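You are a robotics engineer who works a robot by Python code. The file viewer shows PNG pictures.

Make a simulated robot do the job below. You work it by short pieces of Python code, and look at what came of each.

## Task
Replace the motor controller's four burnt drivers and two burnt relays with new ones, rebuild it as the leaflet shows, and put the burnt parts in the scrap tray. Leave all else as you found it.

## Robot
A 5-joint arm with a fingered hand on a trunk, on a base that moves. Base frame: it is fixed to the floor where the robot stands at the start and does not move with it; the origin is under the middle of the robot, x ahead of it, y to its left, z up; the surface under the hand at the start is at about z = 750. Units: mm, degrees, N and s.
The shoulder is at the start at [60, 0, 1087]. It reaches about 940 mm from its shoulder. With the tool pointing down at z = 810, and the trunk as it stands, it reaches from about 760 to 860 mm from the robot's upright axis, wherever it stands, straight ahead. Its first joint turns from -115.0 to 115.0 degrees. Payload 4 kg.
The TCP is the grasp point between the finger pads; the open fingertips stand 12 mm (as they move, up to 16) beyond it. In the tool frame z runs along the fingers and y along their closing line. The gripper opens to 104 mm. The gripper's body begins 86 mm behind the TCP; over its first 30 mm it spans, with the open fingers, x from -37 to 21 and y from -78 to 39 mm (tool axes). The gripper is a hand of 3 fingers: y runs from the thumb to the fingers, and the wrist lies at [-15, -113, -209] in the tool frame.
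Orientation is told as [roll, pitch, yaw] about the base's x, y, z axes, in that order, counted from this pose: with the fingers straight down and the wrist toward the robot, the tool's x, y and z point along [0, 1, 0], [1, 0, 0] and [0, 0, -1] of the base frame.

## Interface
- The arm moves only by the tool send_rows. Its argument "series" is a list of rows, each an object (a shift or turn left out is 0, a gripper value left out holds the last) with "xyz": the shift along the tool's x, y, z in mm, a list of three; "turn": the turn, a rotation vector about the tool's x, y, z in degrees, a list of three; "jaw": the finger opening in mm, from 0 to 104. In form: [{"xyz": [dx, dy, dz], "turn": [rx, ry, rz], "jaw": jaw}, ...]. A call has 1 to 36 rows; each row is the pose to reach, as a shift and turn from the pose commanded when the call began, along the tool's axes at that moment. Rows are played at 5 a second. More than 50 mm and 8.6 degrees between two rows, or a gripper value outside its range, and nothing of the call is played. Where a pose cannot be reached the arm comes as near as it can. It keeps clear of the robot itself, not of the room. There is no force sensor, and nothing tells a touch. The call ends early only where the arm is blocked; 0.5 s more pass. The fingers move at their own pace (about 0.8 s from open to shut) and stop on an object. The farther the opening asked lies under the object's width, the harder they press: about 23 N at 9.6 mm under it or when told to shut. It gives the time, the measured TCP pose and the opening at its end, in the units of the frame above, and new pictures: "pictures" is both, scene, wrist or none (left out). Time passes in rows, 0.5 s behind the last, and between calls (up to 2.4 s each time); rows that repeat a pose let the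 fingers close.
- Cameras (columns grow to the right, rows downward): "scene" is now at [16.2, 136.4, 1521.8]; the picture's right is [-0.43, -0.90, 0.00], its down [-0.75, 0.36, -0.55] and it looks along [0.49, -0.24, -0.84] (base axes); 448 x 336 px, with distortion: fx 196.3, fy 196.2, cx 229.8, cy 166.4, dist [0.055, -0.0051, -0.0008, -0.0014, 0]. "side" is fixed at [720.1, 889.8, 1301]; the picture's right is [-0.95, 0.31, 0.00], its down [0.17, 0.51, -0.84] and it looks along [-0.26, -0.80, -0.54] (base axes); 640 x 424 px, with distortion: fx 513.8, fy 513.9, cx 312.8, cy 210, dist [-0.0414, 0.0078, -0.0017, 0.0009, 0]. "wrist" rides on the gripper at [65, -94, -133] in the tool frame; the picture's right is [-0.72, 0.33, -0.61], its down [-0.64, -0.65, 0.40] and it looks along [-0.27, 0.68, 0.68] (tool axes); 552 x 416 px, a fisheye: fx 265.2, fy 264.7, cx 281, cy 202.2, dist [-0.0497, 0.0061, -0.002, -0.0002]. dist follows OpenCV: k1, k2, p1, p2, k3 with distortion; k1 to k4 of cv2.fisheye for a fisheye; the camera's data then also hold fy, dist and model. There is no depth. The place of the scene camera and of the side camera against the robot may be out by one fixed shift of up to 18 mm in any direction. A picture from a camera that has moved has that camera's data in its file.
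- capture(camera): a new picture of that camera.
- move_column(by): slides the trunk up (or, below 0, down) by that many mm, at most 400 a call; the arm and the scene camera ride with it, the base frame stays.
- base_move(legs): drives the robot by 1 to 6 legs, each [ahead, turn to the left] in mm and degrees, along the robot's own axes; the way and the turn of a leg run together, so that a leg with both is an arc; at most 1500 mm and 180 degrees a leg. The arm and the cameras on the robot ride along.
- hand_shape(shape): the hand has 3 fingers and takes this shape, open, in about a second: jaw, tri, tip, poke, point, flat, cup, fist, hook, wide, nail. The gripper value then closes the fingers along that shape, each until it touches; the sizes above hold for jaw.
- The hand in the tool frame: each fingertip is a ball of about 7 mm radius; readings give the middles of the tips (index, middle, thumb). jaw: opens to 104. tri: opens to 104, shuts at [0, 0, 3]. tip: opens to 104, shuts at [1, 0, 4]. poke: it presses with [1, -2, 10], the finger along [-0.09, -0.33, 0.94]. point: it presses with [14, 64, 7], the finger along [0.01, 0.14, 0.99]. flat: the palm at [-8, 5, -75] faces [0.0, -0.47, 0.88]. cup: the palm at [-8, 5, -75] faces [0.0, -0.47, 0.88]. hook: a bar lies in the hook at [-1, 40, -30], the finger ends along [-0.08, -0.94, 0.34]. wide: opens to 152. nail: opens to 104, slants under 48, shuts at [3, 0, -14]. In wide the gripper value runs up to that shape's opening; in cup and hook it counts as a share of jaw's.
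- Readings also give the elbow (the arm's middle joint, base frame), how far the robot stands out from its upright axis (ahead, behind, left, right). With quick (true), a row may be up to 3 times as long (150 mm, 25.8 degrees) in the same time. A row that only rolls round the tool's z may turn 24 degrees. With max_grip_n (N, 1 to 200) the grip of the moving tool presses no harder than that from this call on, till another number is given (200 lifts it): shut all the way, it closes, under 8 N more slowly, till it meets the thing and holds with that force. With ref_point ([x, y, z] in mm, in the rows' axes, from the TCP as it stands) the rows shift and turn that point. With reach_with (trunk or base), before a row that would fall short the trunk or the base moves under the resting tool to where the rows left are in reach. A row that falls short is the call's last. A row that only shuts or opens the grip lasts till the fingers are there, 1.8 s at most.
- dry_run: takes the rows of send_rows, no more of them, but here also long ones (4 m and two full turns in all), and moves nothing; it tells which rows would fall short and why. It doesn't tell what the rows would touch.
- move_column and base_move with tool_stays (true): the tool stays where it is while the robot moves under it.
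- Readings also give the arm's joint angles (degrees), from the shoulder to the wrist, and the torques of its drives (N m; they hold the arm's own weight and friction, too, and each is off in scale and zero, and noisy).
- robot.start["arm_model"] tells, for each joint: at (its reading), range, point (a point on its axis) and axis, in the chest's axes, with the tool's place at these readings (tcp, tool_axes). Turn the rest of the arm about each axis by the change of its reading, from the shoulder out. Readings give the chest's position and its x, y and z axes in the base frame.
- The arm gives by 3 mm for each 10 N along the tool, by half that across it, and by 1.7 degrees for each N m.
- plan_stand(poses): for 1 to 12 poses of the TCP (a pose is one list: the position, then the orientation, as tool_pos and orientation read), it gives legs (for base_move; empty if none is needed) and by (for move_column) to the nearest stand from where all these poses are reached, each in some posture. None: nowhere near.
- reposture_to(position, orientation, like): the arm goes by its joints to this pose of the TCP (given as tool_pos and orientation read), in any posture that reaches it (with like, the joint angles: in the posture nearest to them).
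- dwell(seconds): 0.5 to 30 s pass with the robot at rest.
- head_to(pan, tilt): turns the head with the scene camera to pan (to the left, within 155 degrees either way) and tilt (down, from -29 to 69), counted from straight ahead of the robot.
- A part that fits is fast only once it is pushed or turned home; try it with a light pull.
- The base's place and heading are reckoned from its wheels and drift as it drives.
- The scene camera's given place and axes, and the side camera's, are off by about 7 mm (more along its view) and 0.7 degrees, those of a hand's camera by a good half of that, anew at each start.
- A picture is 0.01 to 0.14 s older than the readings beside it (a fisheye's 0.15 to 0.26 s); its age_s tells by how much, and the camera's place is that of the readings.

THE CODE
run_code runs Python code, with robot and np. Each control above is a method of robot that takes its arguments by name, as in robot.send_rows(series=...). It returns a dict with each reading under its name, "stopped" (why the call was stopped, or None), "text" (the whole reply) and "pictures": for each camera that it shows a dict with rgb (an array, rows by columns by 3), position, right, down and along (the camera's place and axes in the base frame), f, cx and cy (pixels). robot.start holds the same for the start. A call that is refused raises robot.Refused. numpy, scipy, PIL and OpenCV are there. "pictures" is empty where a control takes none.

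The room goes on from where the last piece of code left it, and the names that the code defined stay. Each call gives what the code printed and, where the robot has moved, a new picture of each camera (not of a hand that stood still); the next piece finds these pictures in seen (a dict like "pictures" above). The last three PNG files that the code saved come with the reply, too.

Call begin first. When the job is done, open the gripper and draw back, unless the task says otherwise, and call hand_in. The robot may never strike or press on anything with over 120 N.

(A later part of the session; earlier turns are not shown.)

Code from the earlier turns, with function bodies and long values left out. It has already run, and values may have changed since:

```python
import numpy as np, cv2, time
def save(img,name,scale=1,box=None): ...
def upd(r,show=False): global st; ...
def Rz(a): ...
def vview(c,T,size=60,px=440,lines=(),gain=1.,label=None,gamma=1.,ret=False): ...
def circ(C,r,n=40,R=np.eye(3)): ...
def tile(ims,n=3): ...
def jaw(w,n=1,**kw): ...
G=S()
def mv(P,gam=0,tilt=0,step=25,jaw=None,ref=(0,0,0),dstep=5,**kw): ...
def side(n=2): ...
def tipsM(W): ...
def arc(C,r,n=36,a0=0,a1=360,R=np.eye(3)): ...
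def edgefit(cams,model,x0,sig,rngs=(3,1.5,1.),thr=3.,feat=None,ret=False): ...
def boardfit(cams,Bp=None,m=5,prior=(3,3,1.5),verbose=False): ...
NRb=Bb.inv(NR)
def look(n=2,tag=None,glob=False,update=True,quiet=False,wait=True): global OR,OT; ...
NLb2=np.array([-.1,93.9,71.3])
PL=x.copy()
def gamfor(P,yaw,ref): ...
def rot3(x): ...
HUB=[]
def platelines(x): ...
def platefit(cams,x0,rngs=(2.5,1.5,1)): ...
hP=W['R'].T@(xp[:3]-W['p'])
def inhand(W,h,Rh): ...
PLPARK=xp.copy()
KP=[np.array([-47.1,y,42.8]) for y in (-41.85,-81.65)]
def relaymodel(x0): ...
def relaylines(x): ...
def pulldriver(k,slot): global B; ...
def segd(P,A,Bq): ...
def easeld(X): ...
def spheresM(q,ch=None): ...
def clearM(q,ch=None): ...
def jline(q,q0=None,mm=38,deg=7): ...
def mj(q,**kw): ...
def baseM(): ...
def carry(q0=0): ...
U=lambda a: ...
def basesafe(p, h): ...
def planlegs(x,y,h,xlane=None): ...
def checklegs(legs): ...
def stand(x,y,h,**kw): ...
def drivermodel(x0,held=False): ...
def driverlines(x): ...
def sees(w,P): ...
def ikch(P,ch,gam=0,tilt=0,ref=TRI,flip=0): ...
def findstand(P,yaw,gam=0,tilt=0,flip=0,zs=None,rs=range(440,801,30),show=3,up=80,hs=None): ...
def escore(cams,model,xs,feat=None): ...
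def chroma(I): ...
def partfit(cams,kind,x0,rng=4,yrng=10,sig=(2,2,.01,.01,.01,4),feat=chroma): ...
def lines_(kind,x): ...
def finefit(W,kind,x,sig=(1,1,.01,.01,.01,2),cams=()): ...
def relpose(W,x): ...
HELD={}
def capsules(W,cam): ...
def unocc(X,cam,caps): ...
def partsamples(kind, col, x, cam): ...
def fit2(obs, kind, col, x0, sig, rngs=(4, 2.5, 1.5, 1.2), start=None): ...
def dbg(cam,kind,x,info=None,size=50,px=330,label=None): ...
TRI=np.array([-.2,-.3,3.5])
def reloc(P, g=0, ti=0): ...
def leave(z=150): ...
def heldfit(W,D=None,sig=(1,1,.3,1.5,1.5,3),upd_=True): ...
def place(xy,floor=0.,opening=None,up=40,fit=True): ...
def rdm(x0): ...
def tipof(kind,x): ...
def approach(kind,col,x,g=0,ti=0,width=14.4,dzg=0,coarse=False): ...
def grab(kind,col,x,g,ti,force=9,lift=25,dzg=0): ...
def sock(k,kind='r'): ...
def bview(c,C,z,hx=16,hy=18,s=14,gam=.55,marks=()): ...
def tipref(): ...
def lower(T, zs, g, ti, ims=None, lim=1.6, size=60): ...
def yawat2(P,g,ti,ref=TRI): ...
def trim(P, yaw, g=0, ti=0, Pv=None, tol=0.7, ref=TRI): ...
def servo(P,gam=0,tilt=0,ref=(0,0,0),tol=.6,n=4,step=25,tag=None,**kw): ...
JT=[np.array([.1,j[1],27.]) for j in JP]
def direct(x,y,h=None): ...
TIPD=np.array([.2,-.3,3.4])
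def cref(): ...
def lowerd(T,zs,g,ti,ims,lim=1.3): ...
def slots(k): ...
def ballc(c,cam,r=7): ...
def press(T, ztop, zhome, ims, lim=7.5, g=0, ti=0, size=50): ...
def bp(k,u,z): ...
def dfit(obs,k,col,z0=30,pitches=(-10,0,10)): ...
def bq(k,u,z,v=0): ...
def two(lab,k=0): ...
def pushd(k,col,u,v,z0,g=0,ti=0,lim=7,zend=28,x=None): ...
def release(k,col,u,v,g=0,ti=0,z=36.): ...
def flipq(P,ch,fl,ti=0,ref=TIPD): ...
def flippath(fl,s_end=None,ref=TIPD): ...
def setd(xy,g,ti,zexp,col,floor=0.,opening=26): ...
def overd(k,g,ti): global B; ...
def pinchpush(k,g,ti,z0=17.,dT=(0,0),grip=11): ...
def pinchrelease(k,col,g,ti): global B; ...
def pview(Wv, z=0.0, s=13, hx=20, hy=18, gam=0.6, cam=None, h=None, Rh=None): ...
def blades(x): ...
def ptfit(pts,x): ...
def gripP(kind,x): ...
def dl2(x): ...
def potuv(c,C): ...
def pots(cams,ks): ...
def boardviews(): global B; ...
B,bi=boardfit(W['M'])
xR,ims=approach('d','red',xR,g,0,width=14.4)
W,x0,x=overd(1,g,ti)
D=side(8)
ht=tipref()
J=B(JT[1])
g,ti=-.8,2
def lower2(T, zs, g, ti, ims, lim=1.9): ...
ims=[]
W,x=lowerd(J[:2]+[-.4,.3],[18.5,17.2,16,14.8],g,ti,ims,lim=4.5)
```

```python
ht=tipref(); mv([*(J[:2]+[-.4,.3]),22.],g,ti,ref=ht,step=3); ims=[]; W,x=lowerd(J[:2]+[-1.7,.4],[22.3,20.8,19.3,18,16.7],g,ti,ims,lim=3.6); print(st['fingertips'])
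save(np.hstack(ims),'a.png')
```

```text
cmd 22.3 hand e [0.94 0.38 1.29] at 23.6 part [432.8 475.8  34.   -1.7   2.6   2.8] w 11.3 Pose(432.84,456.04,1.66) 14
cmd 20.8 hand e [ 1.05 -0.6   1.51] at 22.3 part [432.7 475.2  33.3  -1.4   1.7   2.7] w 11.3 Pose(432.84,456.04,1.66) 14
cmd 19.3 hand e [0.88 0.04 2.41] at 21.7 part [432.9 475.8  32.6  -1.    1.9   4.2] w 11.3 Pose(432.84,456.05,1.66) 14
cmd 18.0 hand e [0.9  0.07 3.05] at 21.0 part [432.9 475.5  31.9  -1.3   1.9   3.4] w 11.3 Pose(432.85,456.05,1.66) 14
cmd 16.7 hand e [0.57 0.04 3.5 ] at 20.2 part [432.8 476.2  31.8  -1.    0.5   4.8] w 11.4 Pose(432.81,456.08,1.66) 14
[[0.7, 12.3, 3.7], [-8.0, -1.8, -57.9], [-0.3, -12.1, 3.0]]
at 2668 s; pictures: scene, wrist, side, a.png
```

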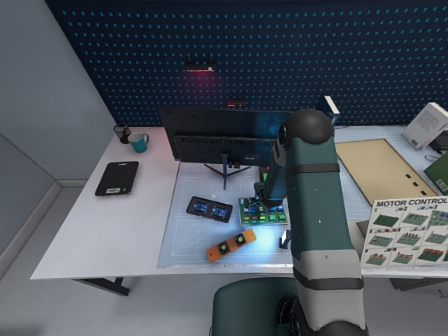

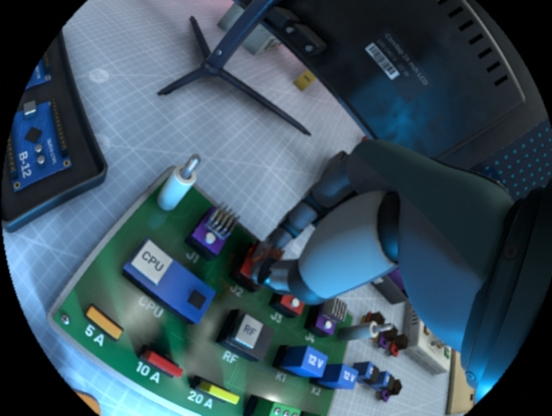

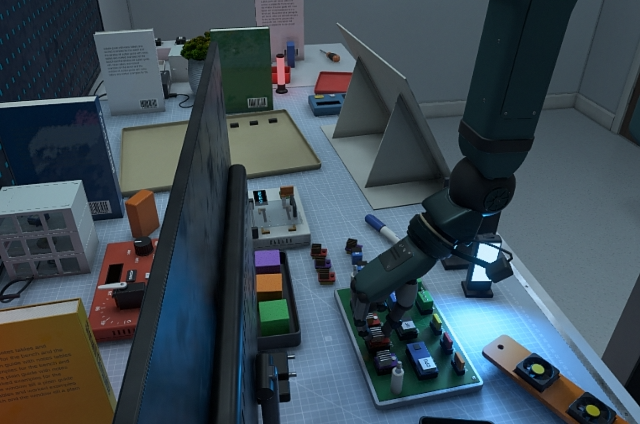

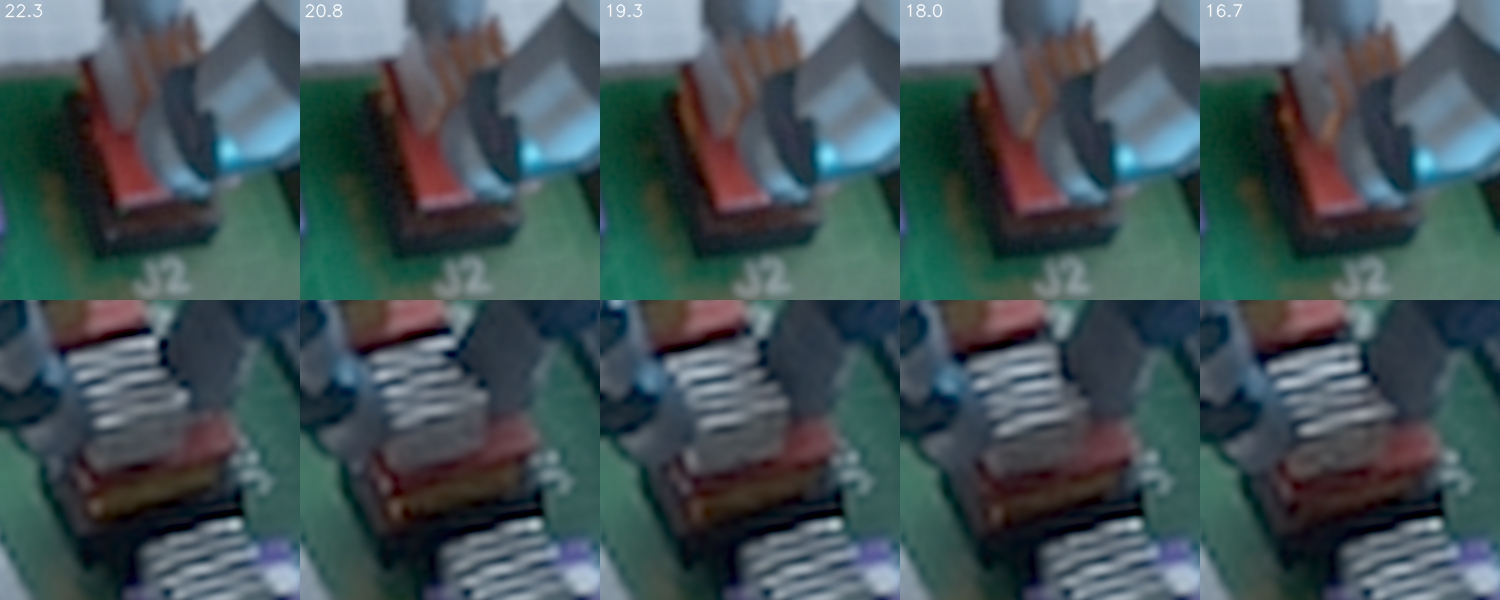

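```python
ims=[]; T=J[:2]+[-1.7,-.4]; W,x=lowerd(T,[16,14.7],g,ti,ims,lim=5.2)
ht=tipref(); mv([*T,19.],g,ti,ref=ht,step=3); jaw(24,max_grip_n=5); mv([*T,35],g,ti,ref=ht,step=5); mv([*T,68],g,0,ref=ht,step=12)
W=look(quiet=True,n=4); D=side(4); x,info=dfit([(W['M'],W,None),(D,W,None)],1,'red',z0=31); B,bi=boardfit(W['M']); print(B,bi)
save(np.hstack(ims),'a.png'); save(tile([dbg(W['M'],'d',x,info,px=400),dbg(D,'d',x,info,px=400),vview(W['M'],x[:3],50,400,gamma=.55),vview(D,x[:3],50,400,gamma=.55)],2),'b.png')
upd(robot.hand_shape(shape='tri')); jaw(29,max_grip_n=8)
```

```text
cmd 16.0 hand e [0.62 0.29 4.1 ] at 20.1 part [432.6 475.5  31.4  -0.8   0.7   2.5] w 11.4 Pose(432.82,456.08,1.67) 14
cmd 14.7 hand e [0.53 0.11 4.76] at 19.5 part [432.3 475.4  30.9  -0.9   0.2   0.5] w 11.5 Pose(432.85,456.05,1.67) 14
driver [431.91 475.29  31.07  -0.22  -0.4    1.15] in board [-0.41 19.27 31.07] [49, 47] 0.22
Pose(432.92,456.06,1.66) {'n': 16, 'med': 0.08}
at 2677 s; pictures: scene, wrist, side, a.png, b.png
```

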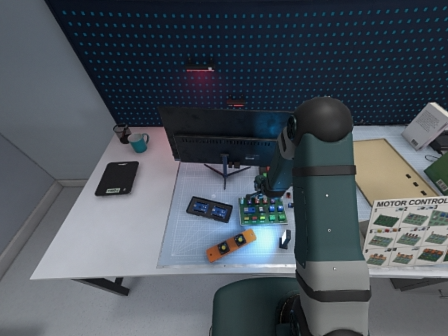

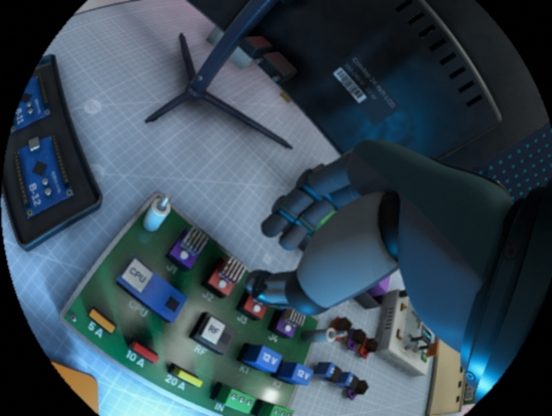

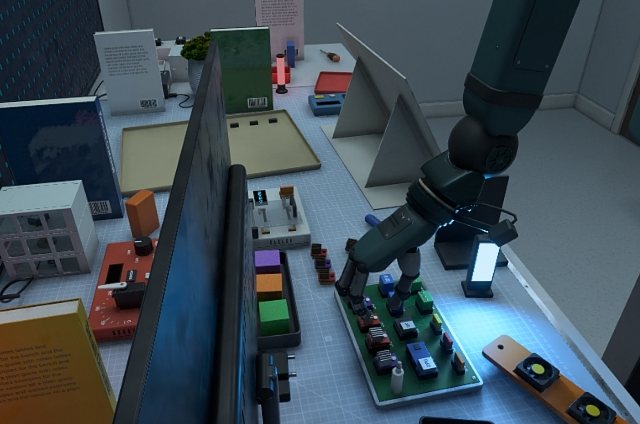

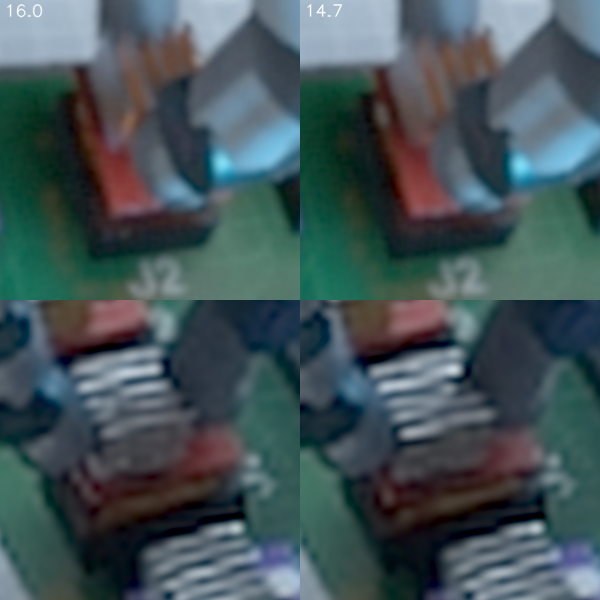

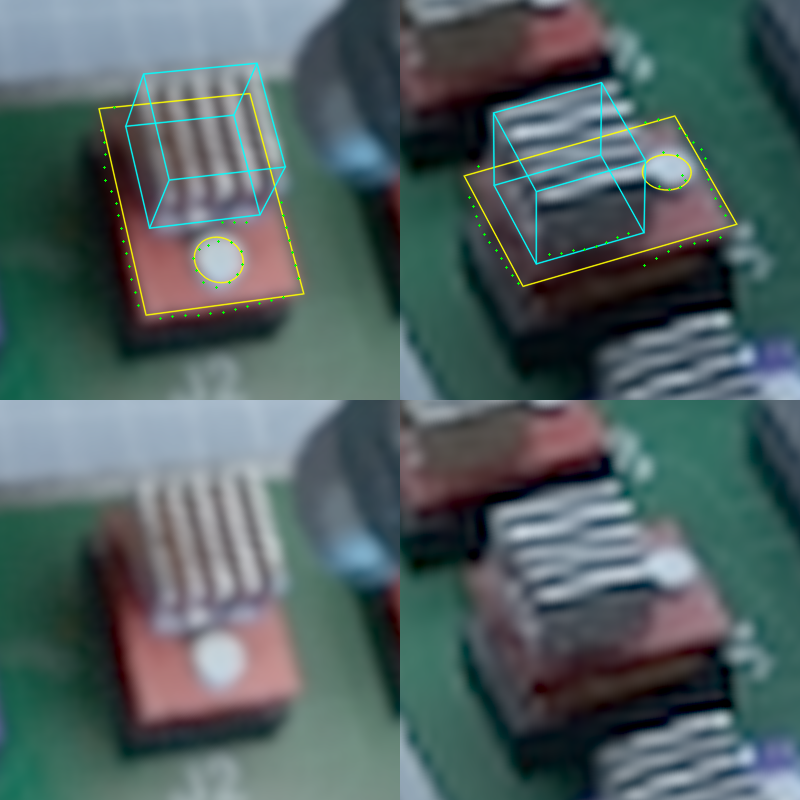

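```python
g=-.2; ims=[]
mv(bq(1,3.8,60,.3),g,0,ref=TRI,step=12); W=look(quiet=True); W=servo(bq(1,3.5,41.,.3),g,0,ref=TRI,step=4,tol=.6,n=4)
jaw(0,max_grip_n=4); jaw(0,max_grip_n=10); jaw(0,max_grip_n=17); W,D=two('17N',1); print(W['err'],st['fingertips'])
x=pushd(1,'red',3.3,.3,38.5,g,zend=27,lim=7.5)
save(tile(ims,5),'a.png')
x=release(1,'red',3.5,.3,g,z=35.5)
Ws=boardviews(); pots([w['M'] for w in Ws],(0,1,2,3))
```

```text
#859 servo [435.96 475.48  41.  ] e [0.55 0.53 0.08] ang [ 1.54 -0.06 -0.08] it 2 w 29.3 n 1218 0.98
[ 0.25  0.77 -0.44] [[8.0, 6.8, 3.3], [-8.7, 13.3, 3.9], [-0.2, -12.7, 3.5]]
cmd 38.5 e [0.9  1.38 1.59] ball 40.1 part [ 1.2  0.4 31.5  0.6  3.5  1.3] [20, 11] 8.7 [ 8.  -7.9 -0.2] Pose(432.89,456.07,1.66) {'n': 14, 'med': 0.08}
cmd 37.0 e [0.56 1.44 2.82] ball 39.8 part [ 1.3  0.9 31.2  1.   4.6  1.6] [16, 12] 9.0 [ 8.  -7.9 -0.1] Pose(432.87,456.11,1.67) {'n': 14, 'med': 0.09}
cmd 35.5 e [0.58 1.75 4.05] ball 39.6 part [ 1.2  0.7 30.6  0.8  5.   2. ] [21, 12] 9.8 [ 8.3 -7.7  0.2] Pose(432.84,456.10,1.67) {'n': 14, 'med': 0.07}
cmd 34.0 e [0.8  1.76 5.13] ball 39.1 part [ 1.2  0.6 30.3  0.3  4.8  1.7] [18, 11] 9.9 [ 8.2 -7.7  0.2] Pose(432.86,456.05,1.65) {'n': 14, 'med': 0.11}
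cmd 32.5 e [0.77 1.34 5.06] ball 37.6 part [ 1.1  0.8 29.6  1.   2.2  1.5] [18, 13] 9.8 [ 7.6 -7.7  0.2] Pose(432.85,456.05,1.65) {'n': 14, 'med': 0.09}
cmd 31.0 e [0.79 1.26 5.23] ball 36.2 part [ 1.1  0.4 27.9  0.5  1.8  1.4] [19, 14] 9.9 [ 7.6 -7.7  0.2] Pose(432.88,456.07,1.66) {'n': 14, 'med': 0.09}
cmd 29.5 e [0.59 1.31 6.42] ball 35.9 part [ 1.2  0.3 27.4  0.6  4.4  1.7] [16, 13] 10.1 [ 9.4 -9.2 -0.3] Pose(432.87,456.07,1.67) {'n': 14, 'med': 0.1}
cmd 28.0 e [0.61 1.31 7.77] ball 35.8 part [ 1.2  0.2 27.1  0.6  5.2  1.7] [17, 13] 10.2 [ 9.4 -9.2 -0.3] Pose(432.87,456.10,1.67) {'n': 14, 'med': 0.09}
driver [432.67 475.2   27.58   1.21   3.39   0.6 ] in board [ 0.3  19.14 27.58] [54, 57] 0.29
(Pose(432.89,456.06,1.67), {'n': 15, 'med': 0.06})
Pose(432.86,456.09,1.67) {'n': 42, 'med': 0.12} [array([372., 461., 239.]), array([380., 473., 227.]), array([308., 508., 200.])]
J1 [-8.79 -0.12 30.33] miss [0.05, 0.08, 0.12]
J2 [-8.79  0.24 30.34] miss [0.08, 0.09, 0.09]
J3 [-8.77  0.19 30.51] miss [0.04, 0.12, 0.13]
J4 [-9.06  0.75 31.09] miss [0.14, 0.12, 0.08]
at 2705 s; pictures: scene, wrist, side, a.png, b.png
```

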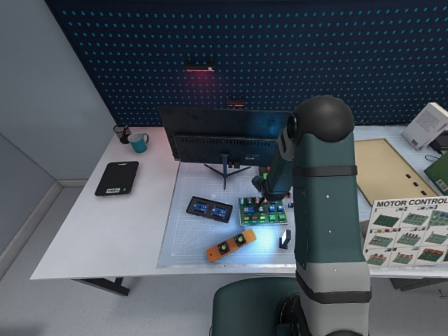

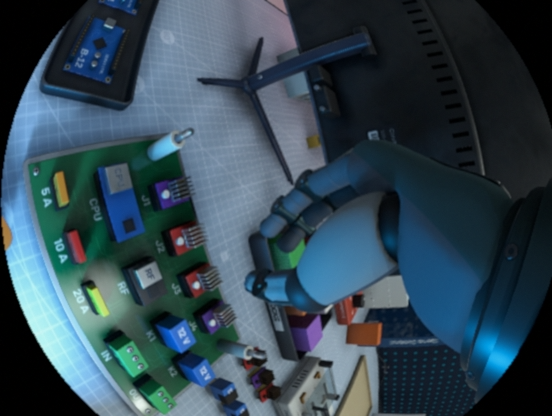

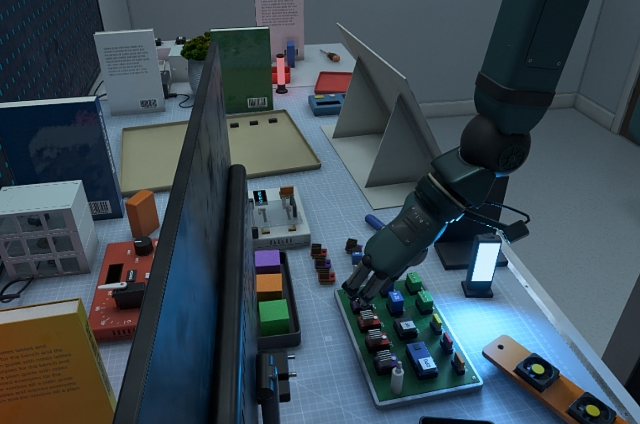

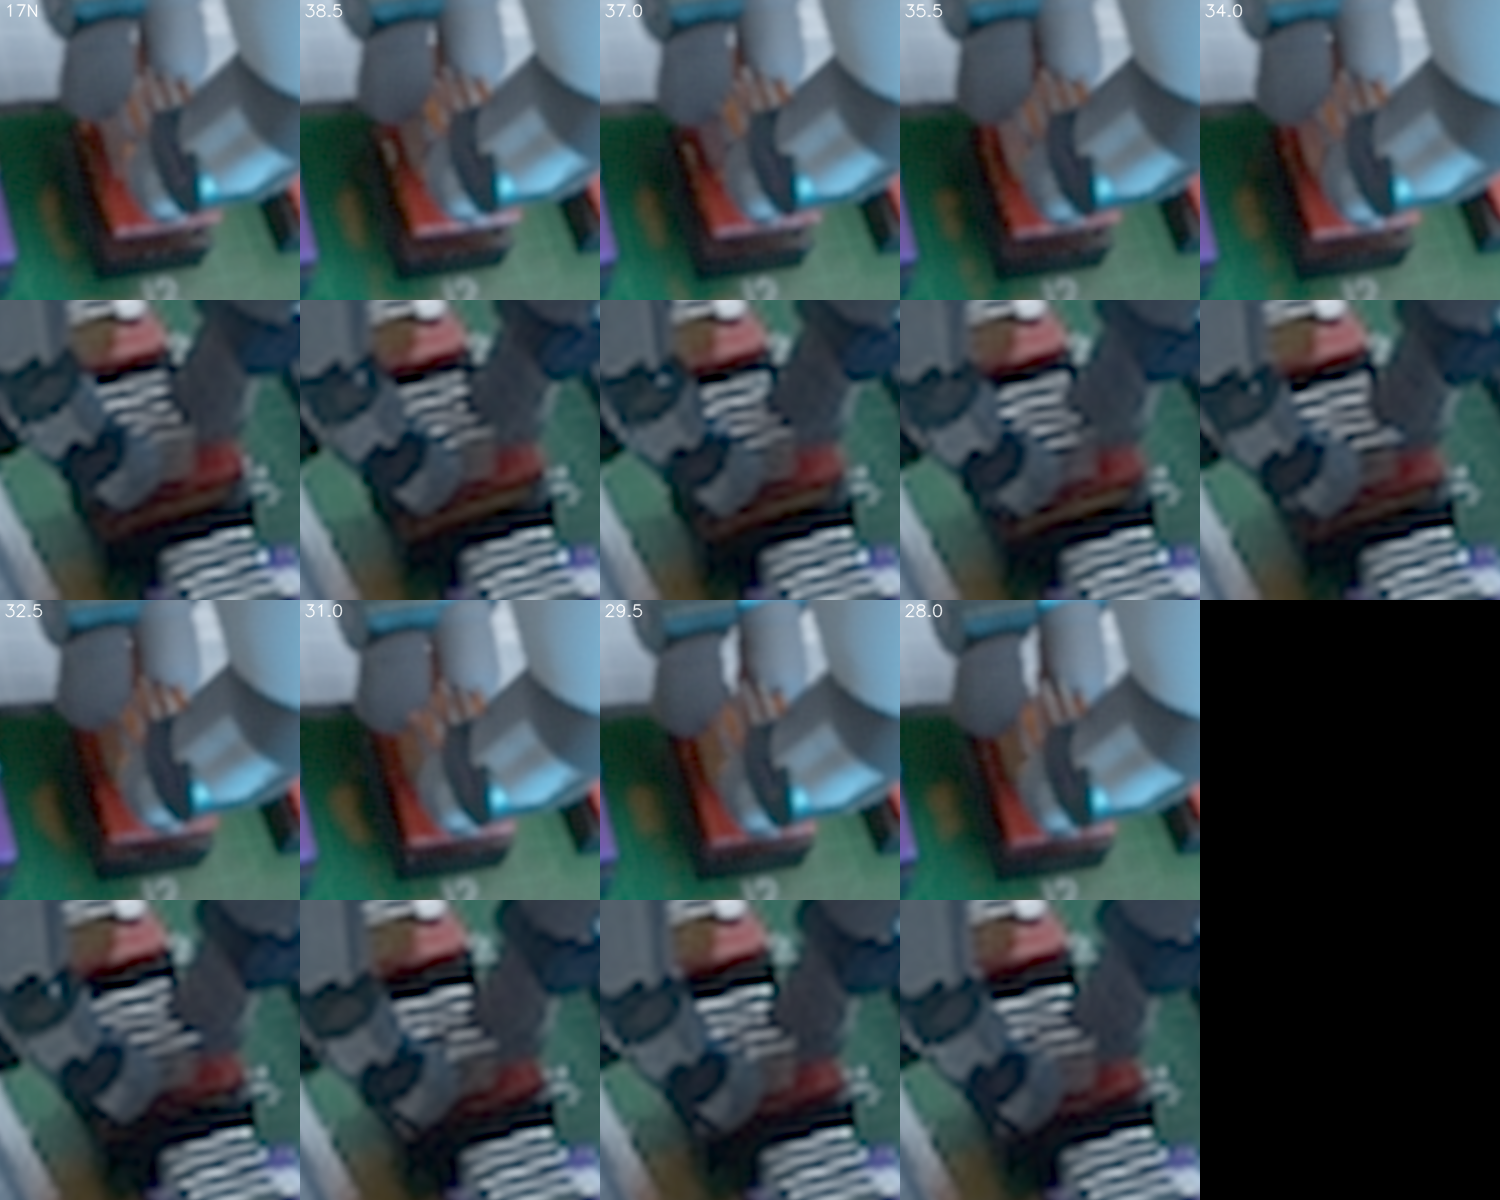

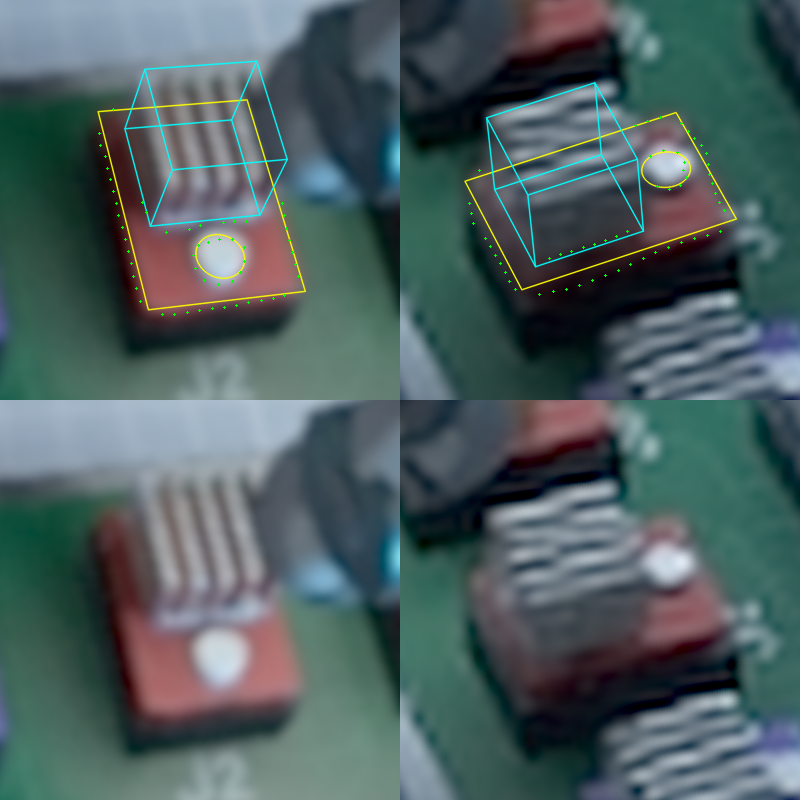

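```python
mv([430,470,100],0,0,ref=TRI); upd(robot.hand_shape(shape='tip')); jaw(24,max_grip_n=5); ims=[]
def lightpull(C,z,ti=0,op=24,lab=''):
    mv([*C,85],0,ti,ref=TIPD,jaw=op); mv([*C,z+16],0,ti,ref=TIPD,step=15); look(quiet=True); W=servo(np.array([*C,z]),0,ti,ref=TIPD,step=5,tol=.9,n=2)
    jaw(0,max_grip_n=2); w0=st['gripper_width']; W0_=look(update=False,quiet=True,n=2); es=[]
    for dz in (1.5,3,5):
        mv([*C,z+dz],0,ti,ref=TIPD,step=1.5); W=look(update=False,quiet=True,n=2); es.append(round(W['err'][2]-W0_['err'][2],2))
    print(lab,'w',w0,st['gripper_width'],'give',es)
    ims.append(np.vstack([vview(w['M'],[*C,z-8],50,250,gamma=.55,label=lab) for w in (W0_,W)]))
    jaw(op,max_grip_n=5); mv([*C,85],0,ti,ref=TIPD,step=10)
for k in range(4): lightpull(bq(k,3.8,0,.2)[:2],36.8,lab='J%d'%(k+1))
for k in (1,0): lightpull(B(KP[k])[:2],35.5,ti=5,op=25,lab='K%d'%(k+1))
save(np.hstack(ims),'a.png')
Ws=boardviews(); pots([w['M'] for w in Ws],(0,1,2,3)); D=side(4)
mv([380,440,100],0,0,ref=TRI); W=look(quiet=True,n=4)
for k in (0,1):
    x,info=fit2([(W['M'],W,None),(D,None,None),(Ws[2]['M'],Ws[2],None)],'r','r',[*B(KP[k])[:2],42.8,0,0,B.a],[1,1,2,2,2,3]); print(x,info['n'],info['med'],B.inv(x[:3]))
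```

```text
#875 servo [435.09 513.46  36.8 ] e [ 0.11  0.31 -0.34] ang [ 5.88  0.02 -0.3 ] it 2 w 24.0 n 1067 0.98
J1 w 13.2 13.2 give [np.float64(-0.41), np.float64(-0.68), np.float64(0.39)]
#882 servo [436.2  475.42  36.8 ] e [-0.26  0.32 -0.65] ang [1.34 0.04 0.09] it 2 w 22.9 n 1196 0.99
J2 w 11.9 11.9 give [np.float64(-0.27), np.float64(-0.35), np.float64(-0.56)]
#889 servo [437.31 437.37  36.8 ] e [ 0.    0.75 -0.28] ang [-3.03 -0.07  0.14] it 2 w 21.0 n 1180 0.98
J3 w 9.7 9.6 give [np.float64(-1.02), np.float64(-0.97), np.float64(-1.32)]
#896 servo [438.42 399.33  36.8 ] e [ 0.63 -0.09  0.08] ang [-7.56 -0.14 -0.01] it 2 w 23.7 n 1125 0.96
J4 w 14.1 14.5 give [np.float64(-1.04), np.float64(-1.34), np.float64(-1.28)]
#903 servo [388.16 373.1   35.5 ] e [-0.03  0.27 -0.52] ang [-11.99  -0.01   4.99] it 2 w 23.7 n 838 0.97
K2 w 12.7 12.2 give [np.float64(-0.48), np.float64(-0.78), np.float64(-0.04)]
#910 servo [387.   412.88  35.5 ] e [ 0.95 -0.8   0.  ] ang [-6.99  0.03  4.96] it 2 w 26.5 n 1016 0.97
K1 w 14.9 13.5 give [np.float64(-0.66), np.float64(-0.84), np.float64(-0.6)]
Pose(432.83,456.09,1.66) {'n': 42, 'med': 0.12} [array([373., 463., 239.]), array([379., 473., 228.]), array([309., 507., 200.])]
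J1 [-8.88  0.07 30.29] miss [0.09, 0.11, 0.2]
J2 [-8.82  0.2  30.3 ] miss [0.08, 0.05, 0.11]
J3 [-8.84  0.28 30.63] miss [0.08, 0.05, 0.11]
J4 [-9.08  1.02 31.33] miss [0.21, 0.12, 0.17]
[385.9  412.98  43.11  -0.64  -3.02   1.41] [17, 70, 76] 0.2 [-48.16 -41.73  43.11]
[387.41 373.59  43.54  -1.23  -2.21   0.97] [3, 22, 76] 0.11 [-47.8  -81.15  43.54]
at 2795 s; pictures: scene, wrist, side, a.png
```

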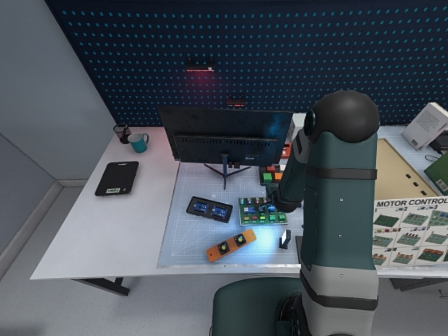

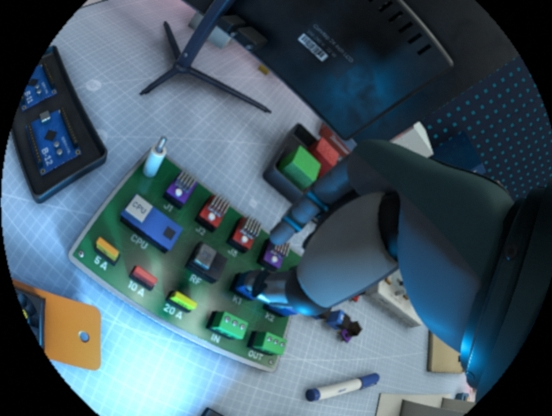

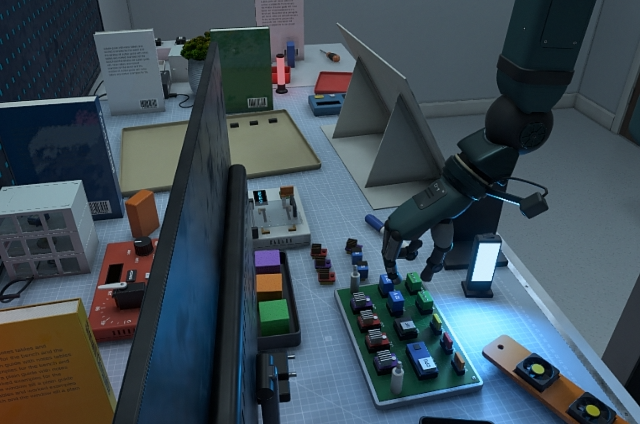

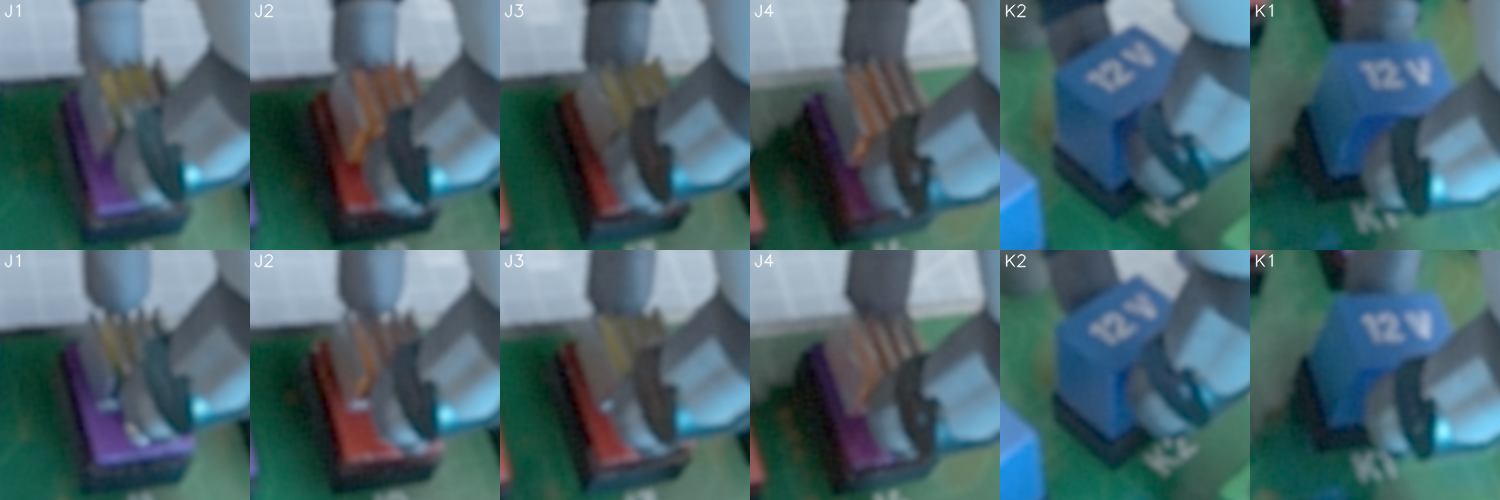

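```python
print(PL,HUB,PLPARK,hP)
mv([380,460,140],0,0,ref=TIPD); upd(robot.hand_shape(shape='tri')); jaw(72,max_grip_n=7); carry(); direct(-167,428,0); W=reloc([330,520,130]); B,bi=boardfit(W['M']); print(B,bi)
mv([250,590,100],0,0,ref=TRI); W2=look(n=4); mv([290,520,100],0,0,ref=TRI); W3=look(n=4)
xp,info=platefit([W2['M'],W3['M']],np.array(PLPARK,float)); print(xp,info)
print('yaw at park',yawat2([*xp[:2],18],0,0),xp[5],'at mount',yawat2([B.x,B.y,54],0,0),B.a)
save(tile([vview(w['M'],xp[:3],260,640,gamma=.7,lines=platelines(xp)) for w in (W2,W3)],2),'a.png')
```

```text
[433.1  455.87  57.71   1.79  52.11 215.34   7.22] [array([ 0.63, 37.35,  9.8 ,  7.79]), array([ -0.37, -38.38,   9.71,   7.85])] [231.61 601.51  21.56   0.02   0.12  24.65] [-0.6  -1.7   0.76]
legs [[0.0, 17.9], [-70.6, 0.0], [0.0, -17.3]] (155, 'monitor', 1) 179 [-167.  428.    0.]
global (np.float64(3.552713678800501e-15), array([-2.3,  0.3]), [array([3.7, 1.6, 1.5, 1.4, 1.6], dtype=float32), array([3.3, 1.8, 1.9, 2. , 1.8], dtype=float32)], np.float64(0.0166), 61918)
#919 tool [332.3  519.95 134.93] ang [9.99 0.01 0.27] err [ 0.   -0.03 -0.  ] w 73.6 | n 1534 0.116 0.98 [-0.68 -0.49  0.32  0.03 -0.08  0.  ]
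base [-168.38  428.27   -1.11]
Pose(433.32,456.05,1.56) {'n': 12, 'med': 0.2}
#920 tool [249.84 590.08 102.65] ang [22.03  0.21  0.13] err [-0.36 -0.22 -0.85] w 73.6 | n 1012 0.109 0.96 [ 0.18 -0.34  0.17  0.05 -0.03 -0.02]
#921 tool [291.29 520.51 103.9 ] ang [11.31 -0.16 -0.06] err [1.04 0.26 0.4 ] w 73.6 | n 1291 0.112 0.97 [-0.49 -0.14 -0.08  0.03 -0.05 -0.02]
[231.55 601.4   21.47   0.03  -0.52  24.75] {'n': 399, 'of': 476, 'med': 0.18, 'sd': array([0.04, 0.04, 0.09, 0.07, 0.19, 0.03])}
yaw at park 24.91832600884338 24.748204177331427 at mount 1.5147668968672419 1.5633158673958383
at 2812 s; pictures: scene, wrist, side, a.png
```

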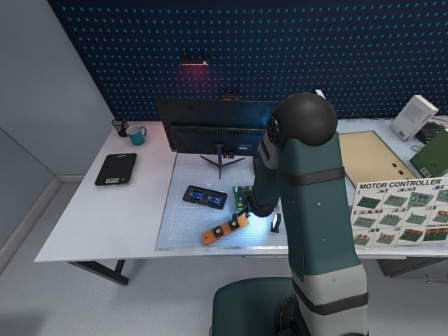

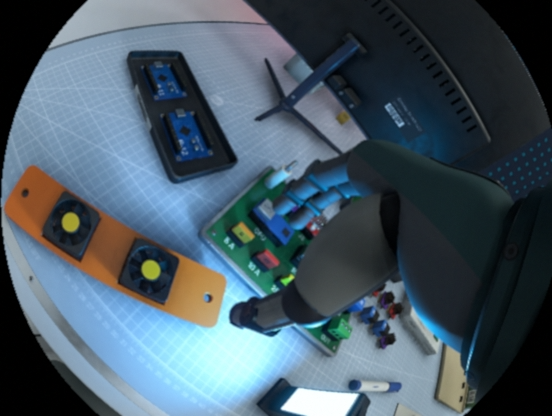

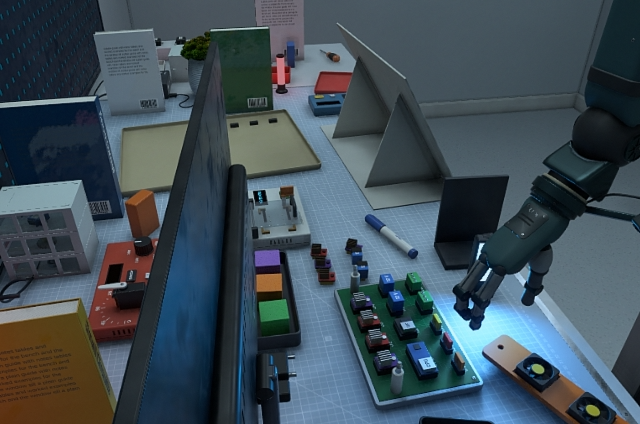

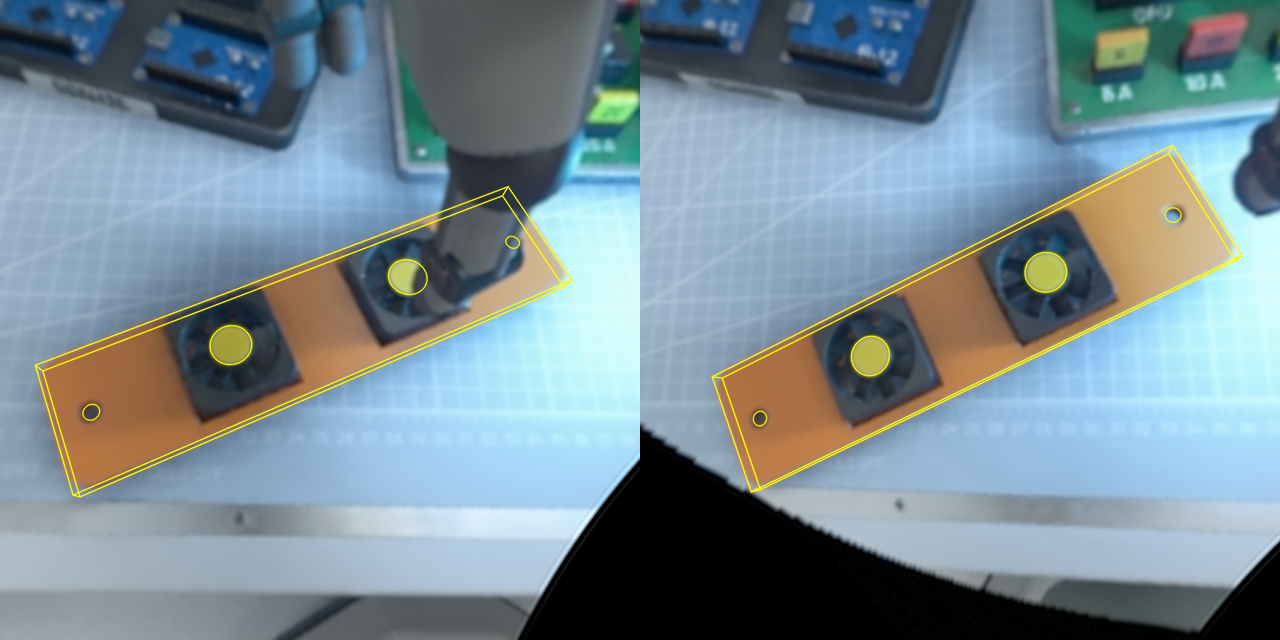

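```python
R=rot3(xp[3:6]); HO=[]; ims=[]
for s,cams in ((1,[W2['M'],W3['M']]),(-1,[W3['M']])):
    C=xp[:3]+R@[0,s*93.7,0]
    x,info=edgefit(cams,lambda x,c:arc([x[0],x[1],C[2]],x[2],32),[C[0],C[1],4],[1,1,1],rngs=(2,1.3,1)); HO.append(R.T@(np.r_[x[:2],C[2]]-xp[:3])); print('hole',HO[-1],'r',x[2],info['med'])
    ims.append(vview(cams[-1],C,24,300,gamma=.8,lines=[circ([x[0],x[1],C[2]],x[2])]))
mv([400,470,125],0,0,ref=TRI,jaw=40); Wa=look(n=4,quiet=True); mv([420,400,125],0,0,ref=TRI); Wb=look(n=4,quiet=True); D=side(6); B,bi=boardfit([Wa['M'],Wb['M']]); print(B,bi)
for Nb in (NLb2,NRb):
    C=B(Nb); print(Nb); 
    for c in (Wa['M'],Wb['M'],D): ims.append(vview(c,[*C[:2],60],36,300,gamma=.8,lines=[circ([*C[:2],68.2],2.5),circ([*C[:2],50.5],7)]))
save(tile(ims,4),'a.png')
```

```text
hole [ 0.06 93.97 -0.  ] r 3.688651042093558 0.1
hole [ -0.71 -94.13   0.01] r 3.8473247268750064 0.18
Pose(432.93,456.09,1.63) {'n': 36, 'med': 0.09}
[-0.1 93.9 71.3]
[ -0.07 -93.49  71.33]
at 2815 s; pictures: scene, wrist, side, a.png
```

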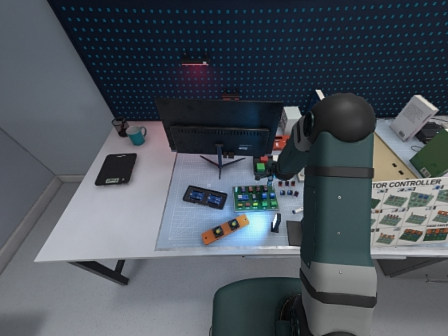

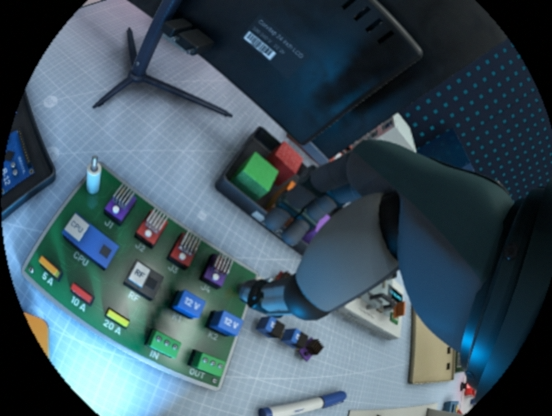

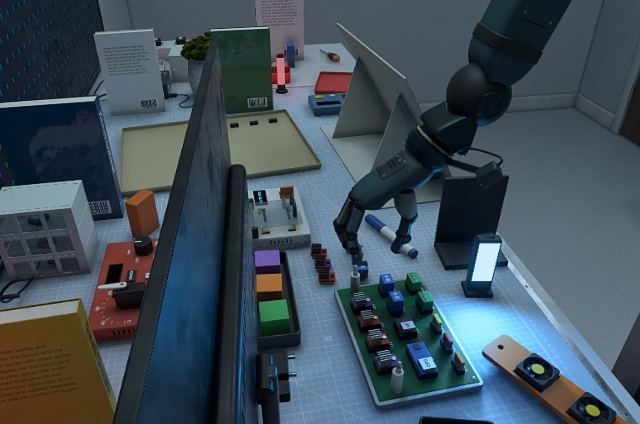

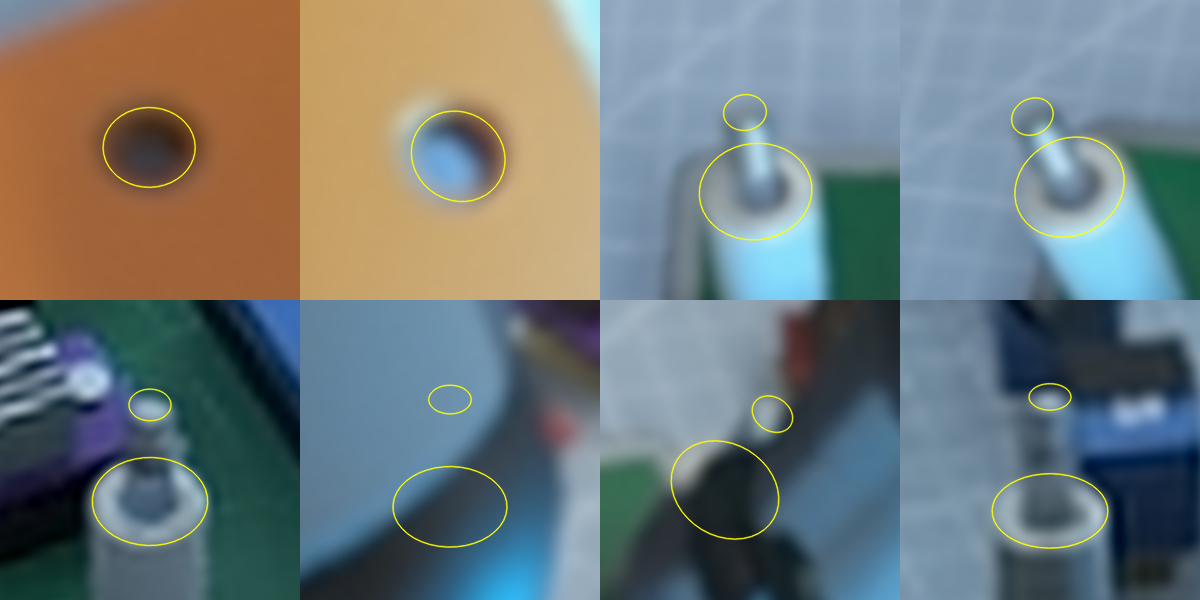

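```python
mv([300,540,105],0,0,ref=TRI,jaw=72); C=np.r_[xp[:2],xp[2]-3.6]; gP=gamfor(C,xp[5],TRI); print(gP)
mv(C+[0,0,70],gP,0,ref=TRI); look(quiet=True); mv(C+[0,0,22],gP,0,ref=TRI,step=12); W=look(quiet=True)
W=servo(C,gP,0,ref=TRI,step=5,tol=.6,n=4); print(((np.array(tipsM(W))-C)@Rz(xp[5])).round(1).tolist())
jaw(0,max_grip_n=7); jaw(0,max_grip_n=12); W1=look(update=False,quiet=True,n=3); x1,info=platefit([W1['M']],xp); print(x1,info['n'],info['med'],st['gripper_width'],st['fingertips'])
hP,RP=relpose(W1,x1)
mv(C+[0,0,12],gP,0,ref=TRI,step=2.5); W2=look(update=False,quiet=True,n=3); x2,info=platefit([W2['M']],inhand(W2,hP,RP)); print(x2,info['n'],info['med'],W2['err'],inhand(W2,hP,RP))
save(tile([vview(w['M'],x[:3],260,640,gamma=.7,lines=platelines(x)) for w,x in ((W1,x1),(W2,x2))],2),'a.png')
```

```text
-0.0914459972943704
#928 servo [231.55 601.4   17.87] e [0.25 0.1  0.18] ang [25.18 -0.15  0.11] it 3 w 71.9 n 718 0.97
[[43.7, 8.8, -0.2], [43.2, -8.9, -0.2], [-43.5, -0.0, 0.2]]
[230.32 600.97  21.6   -0.05   0.25  24.91] 168 0.12 44.3 [[8.5, 29.0, 4.1], [-8.3, 29.4, 4.2], [0.1, -32.5, 2.5]]
[230.96 600.86  34.14  -0.36   0.79  24.87] 175 0.12 [ 0.83 -0.11  0.96] [230.88 600.77  34.38  -0.01   0.68  24.81]
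at 2829 s; pictures: scene, wrist, side, a.png
```

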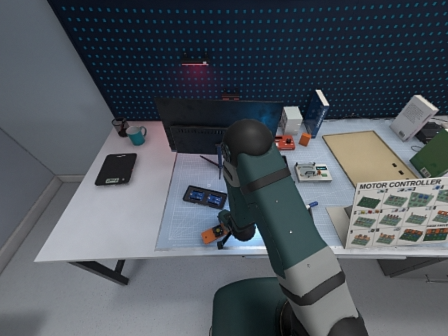

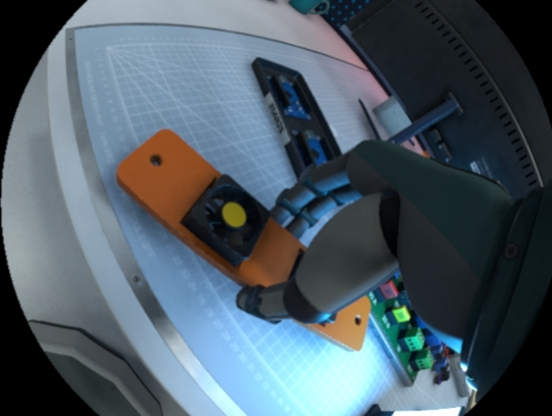

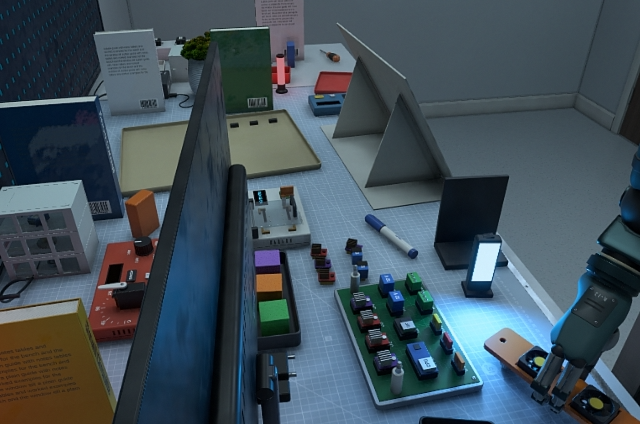

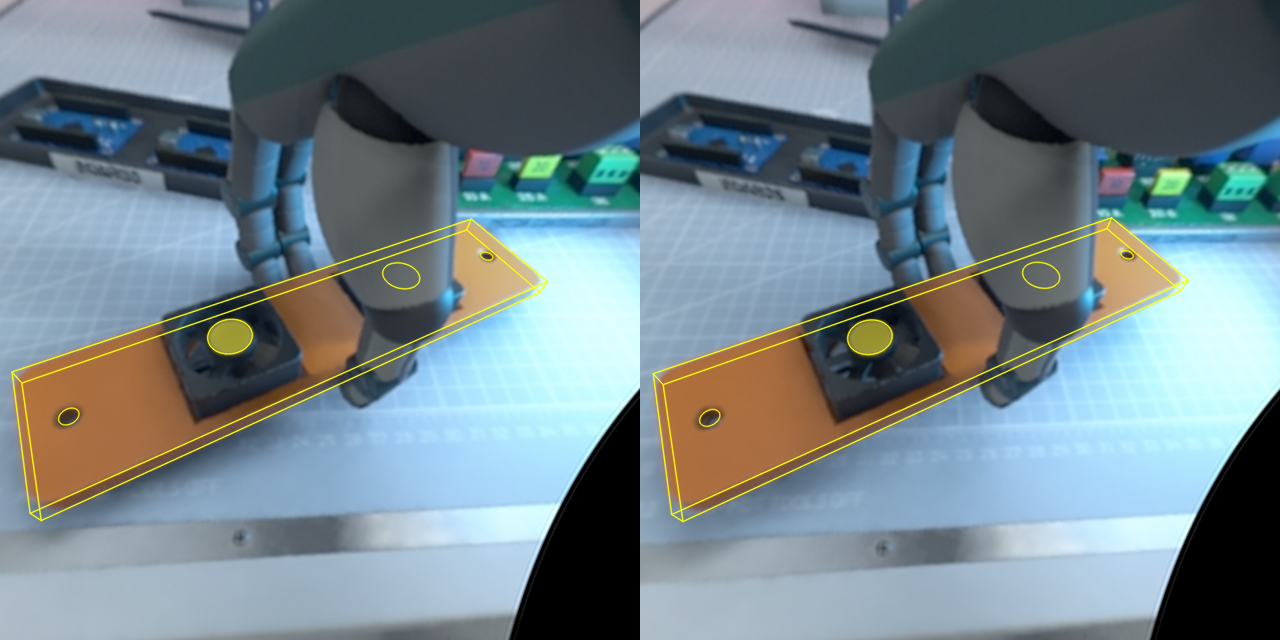

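```python
hP,RP=relpose(W2,x2)
mv(C+[0,0,72],gP,0,ref=TRI,step=10); look(quiet=True); mv([330,530,92],gP,0,ref=TRI,step=14)
Cm=B(np.array([-.08,.2,0])); mv([*Cm[:2],92],gP,0,ref=hP,step=14); W=look(n=4); D=side(4)
Bn,bi=boardfit(W['M']); print(Bn,bi)
x0=inhand(W,hP,RP); xw,iw=platefit([W['M']],x0); x,info=platefit([W['M'],D],x0); print(x0,'\n',xw,iw['n'],iw['med'],'\n',x,info['n'],info['med'],info['sd'],st['gripper_width'])
save(tile([vview(c,x[:3]-[0,0,15],270,640,gamma=.7,lines=platelines(x)) for c in (W['M'],D)],2),'a.png')
```

```text
#932 tool [434.37 453.36  92.71] ang [ 1.58 -0.23  0.28] err [-0.23 -2.97  0.51] w 44.2 | n 1185 0.112 0.98 [-0.02  0.17 -0.24  0.01 -0.1   0.07]
Pose(432.93,456.03,1.67) {'n': 15, 'med': 0.05}
[432.61 453.32  92.51  -0.49   0.2    1.37] 
 [432.24 453.46  92.7   -0.55  -0.04   0.99] 173 0.17 
 [432.21 453.33  92.76  -0.32   0.05   1.15] 329 0.18 [0.04 0.05 0.07 0.05 0.13 0.04] 44.2
at 2837 s; pictures: scene, wrist, side, a.png
```

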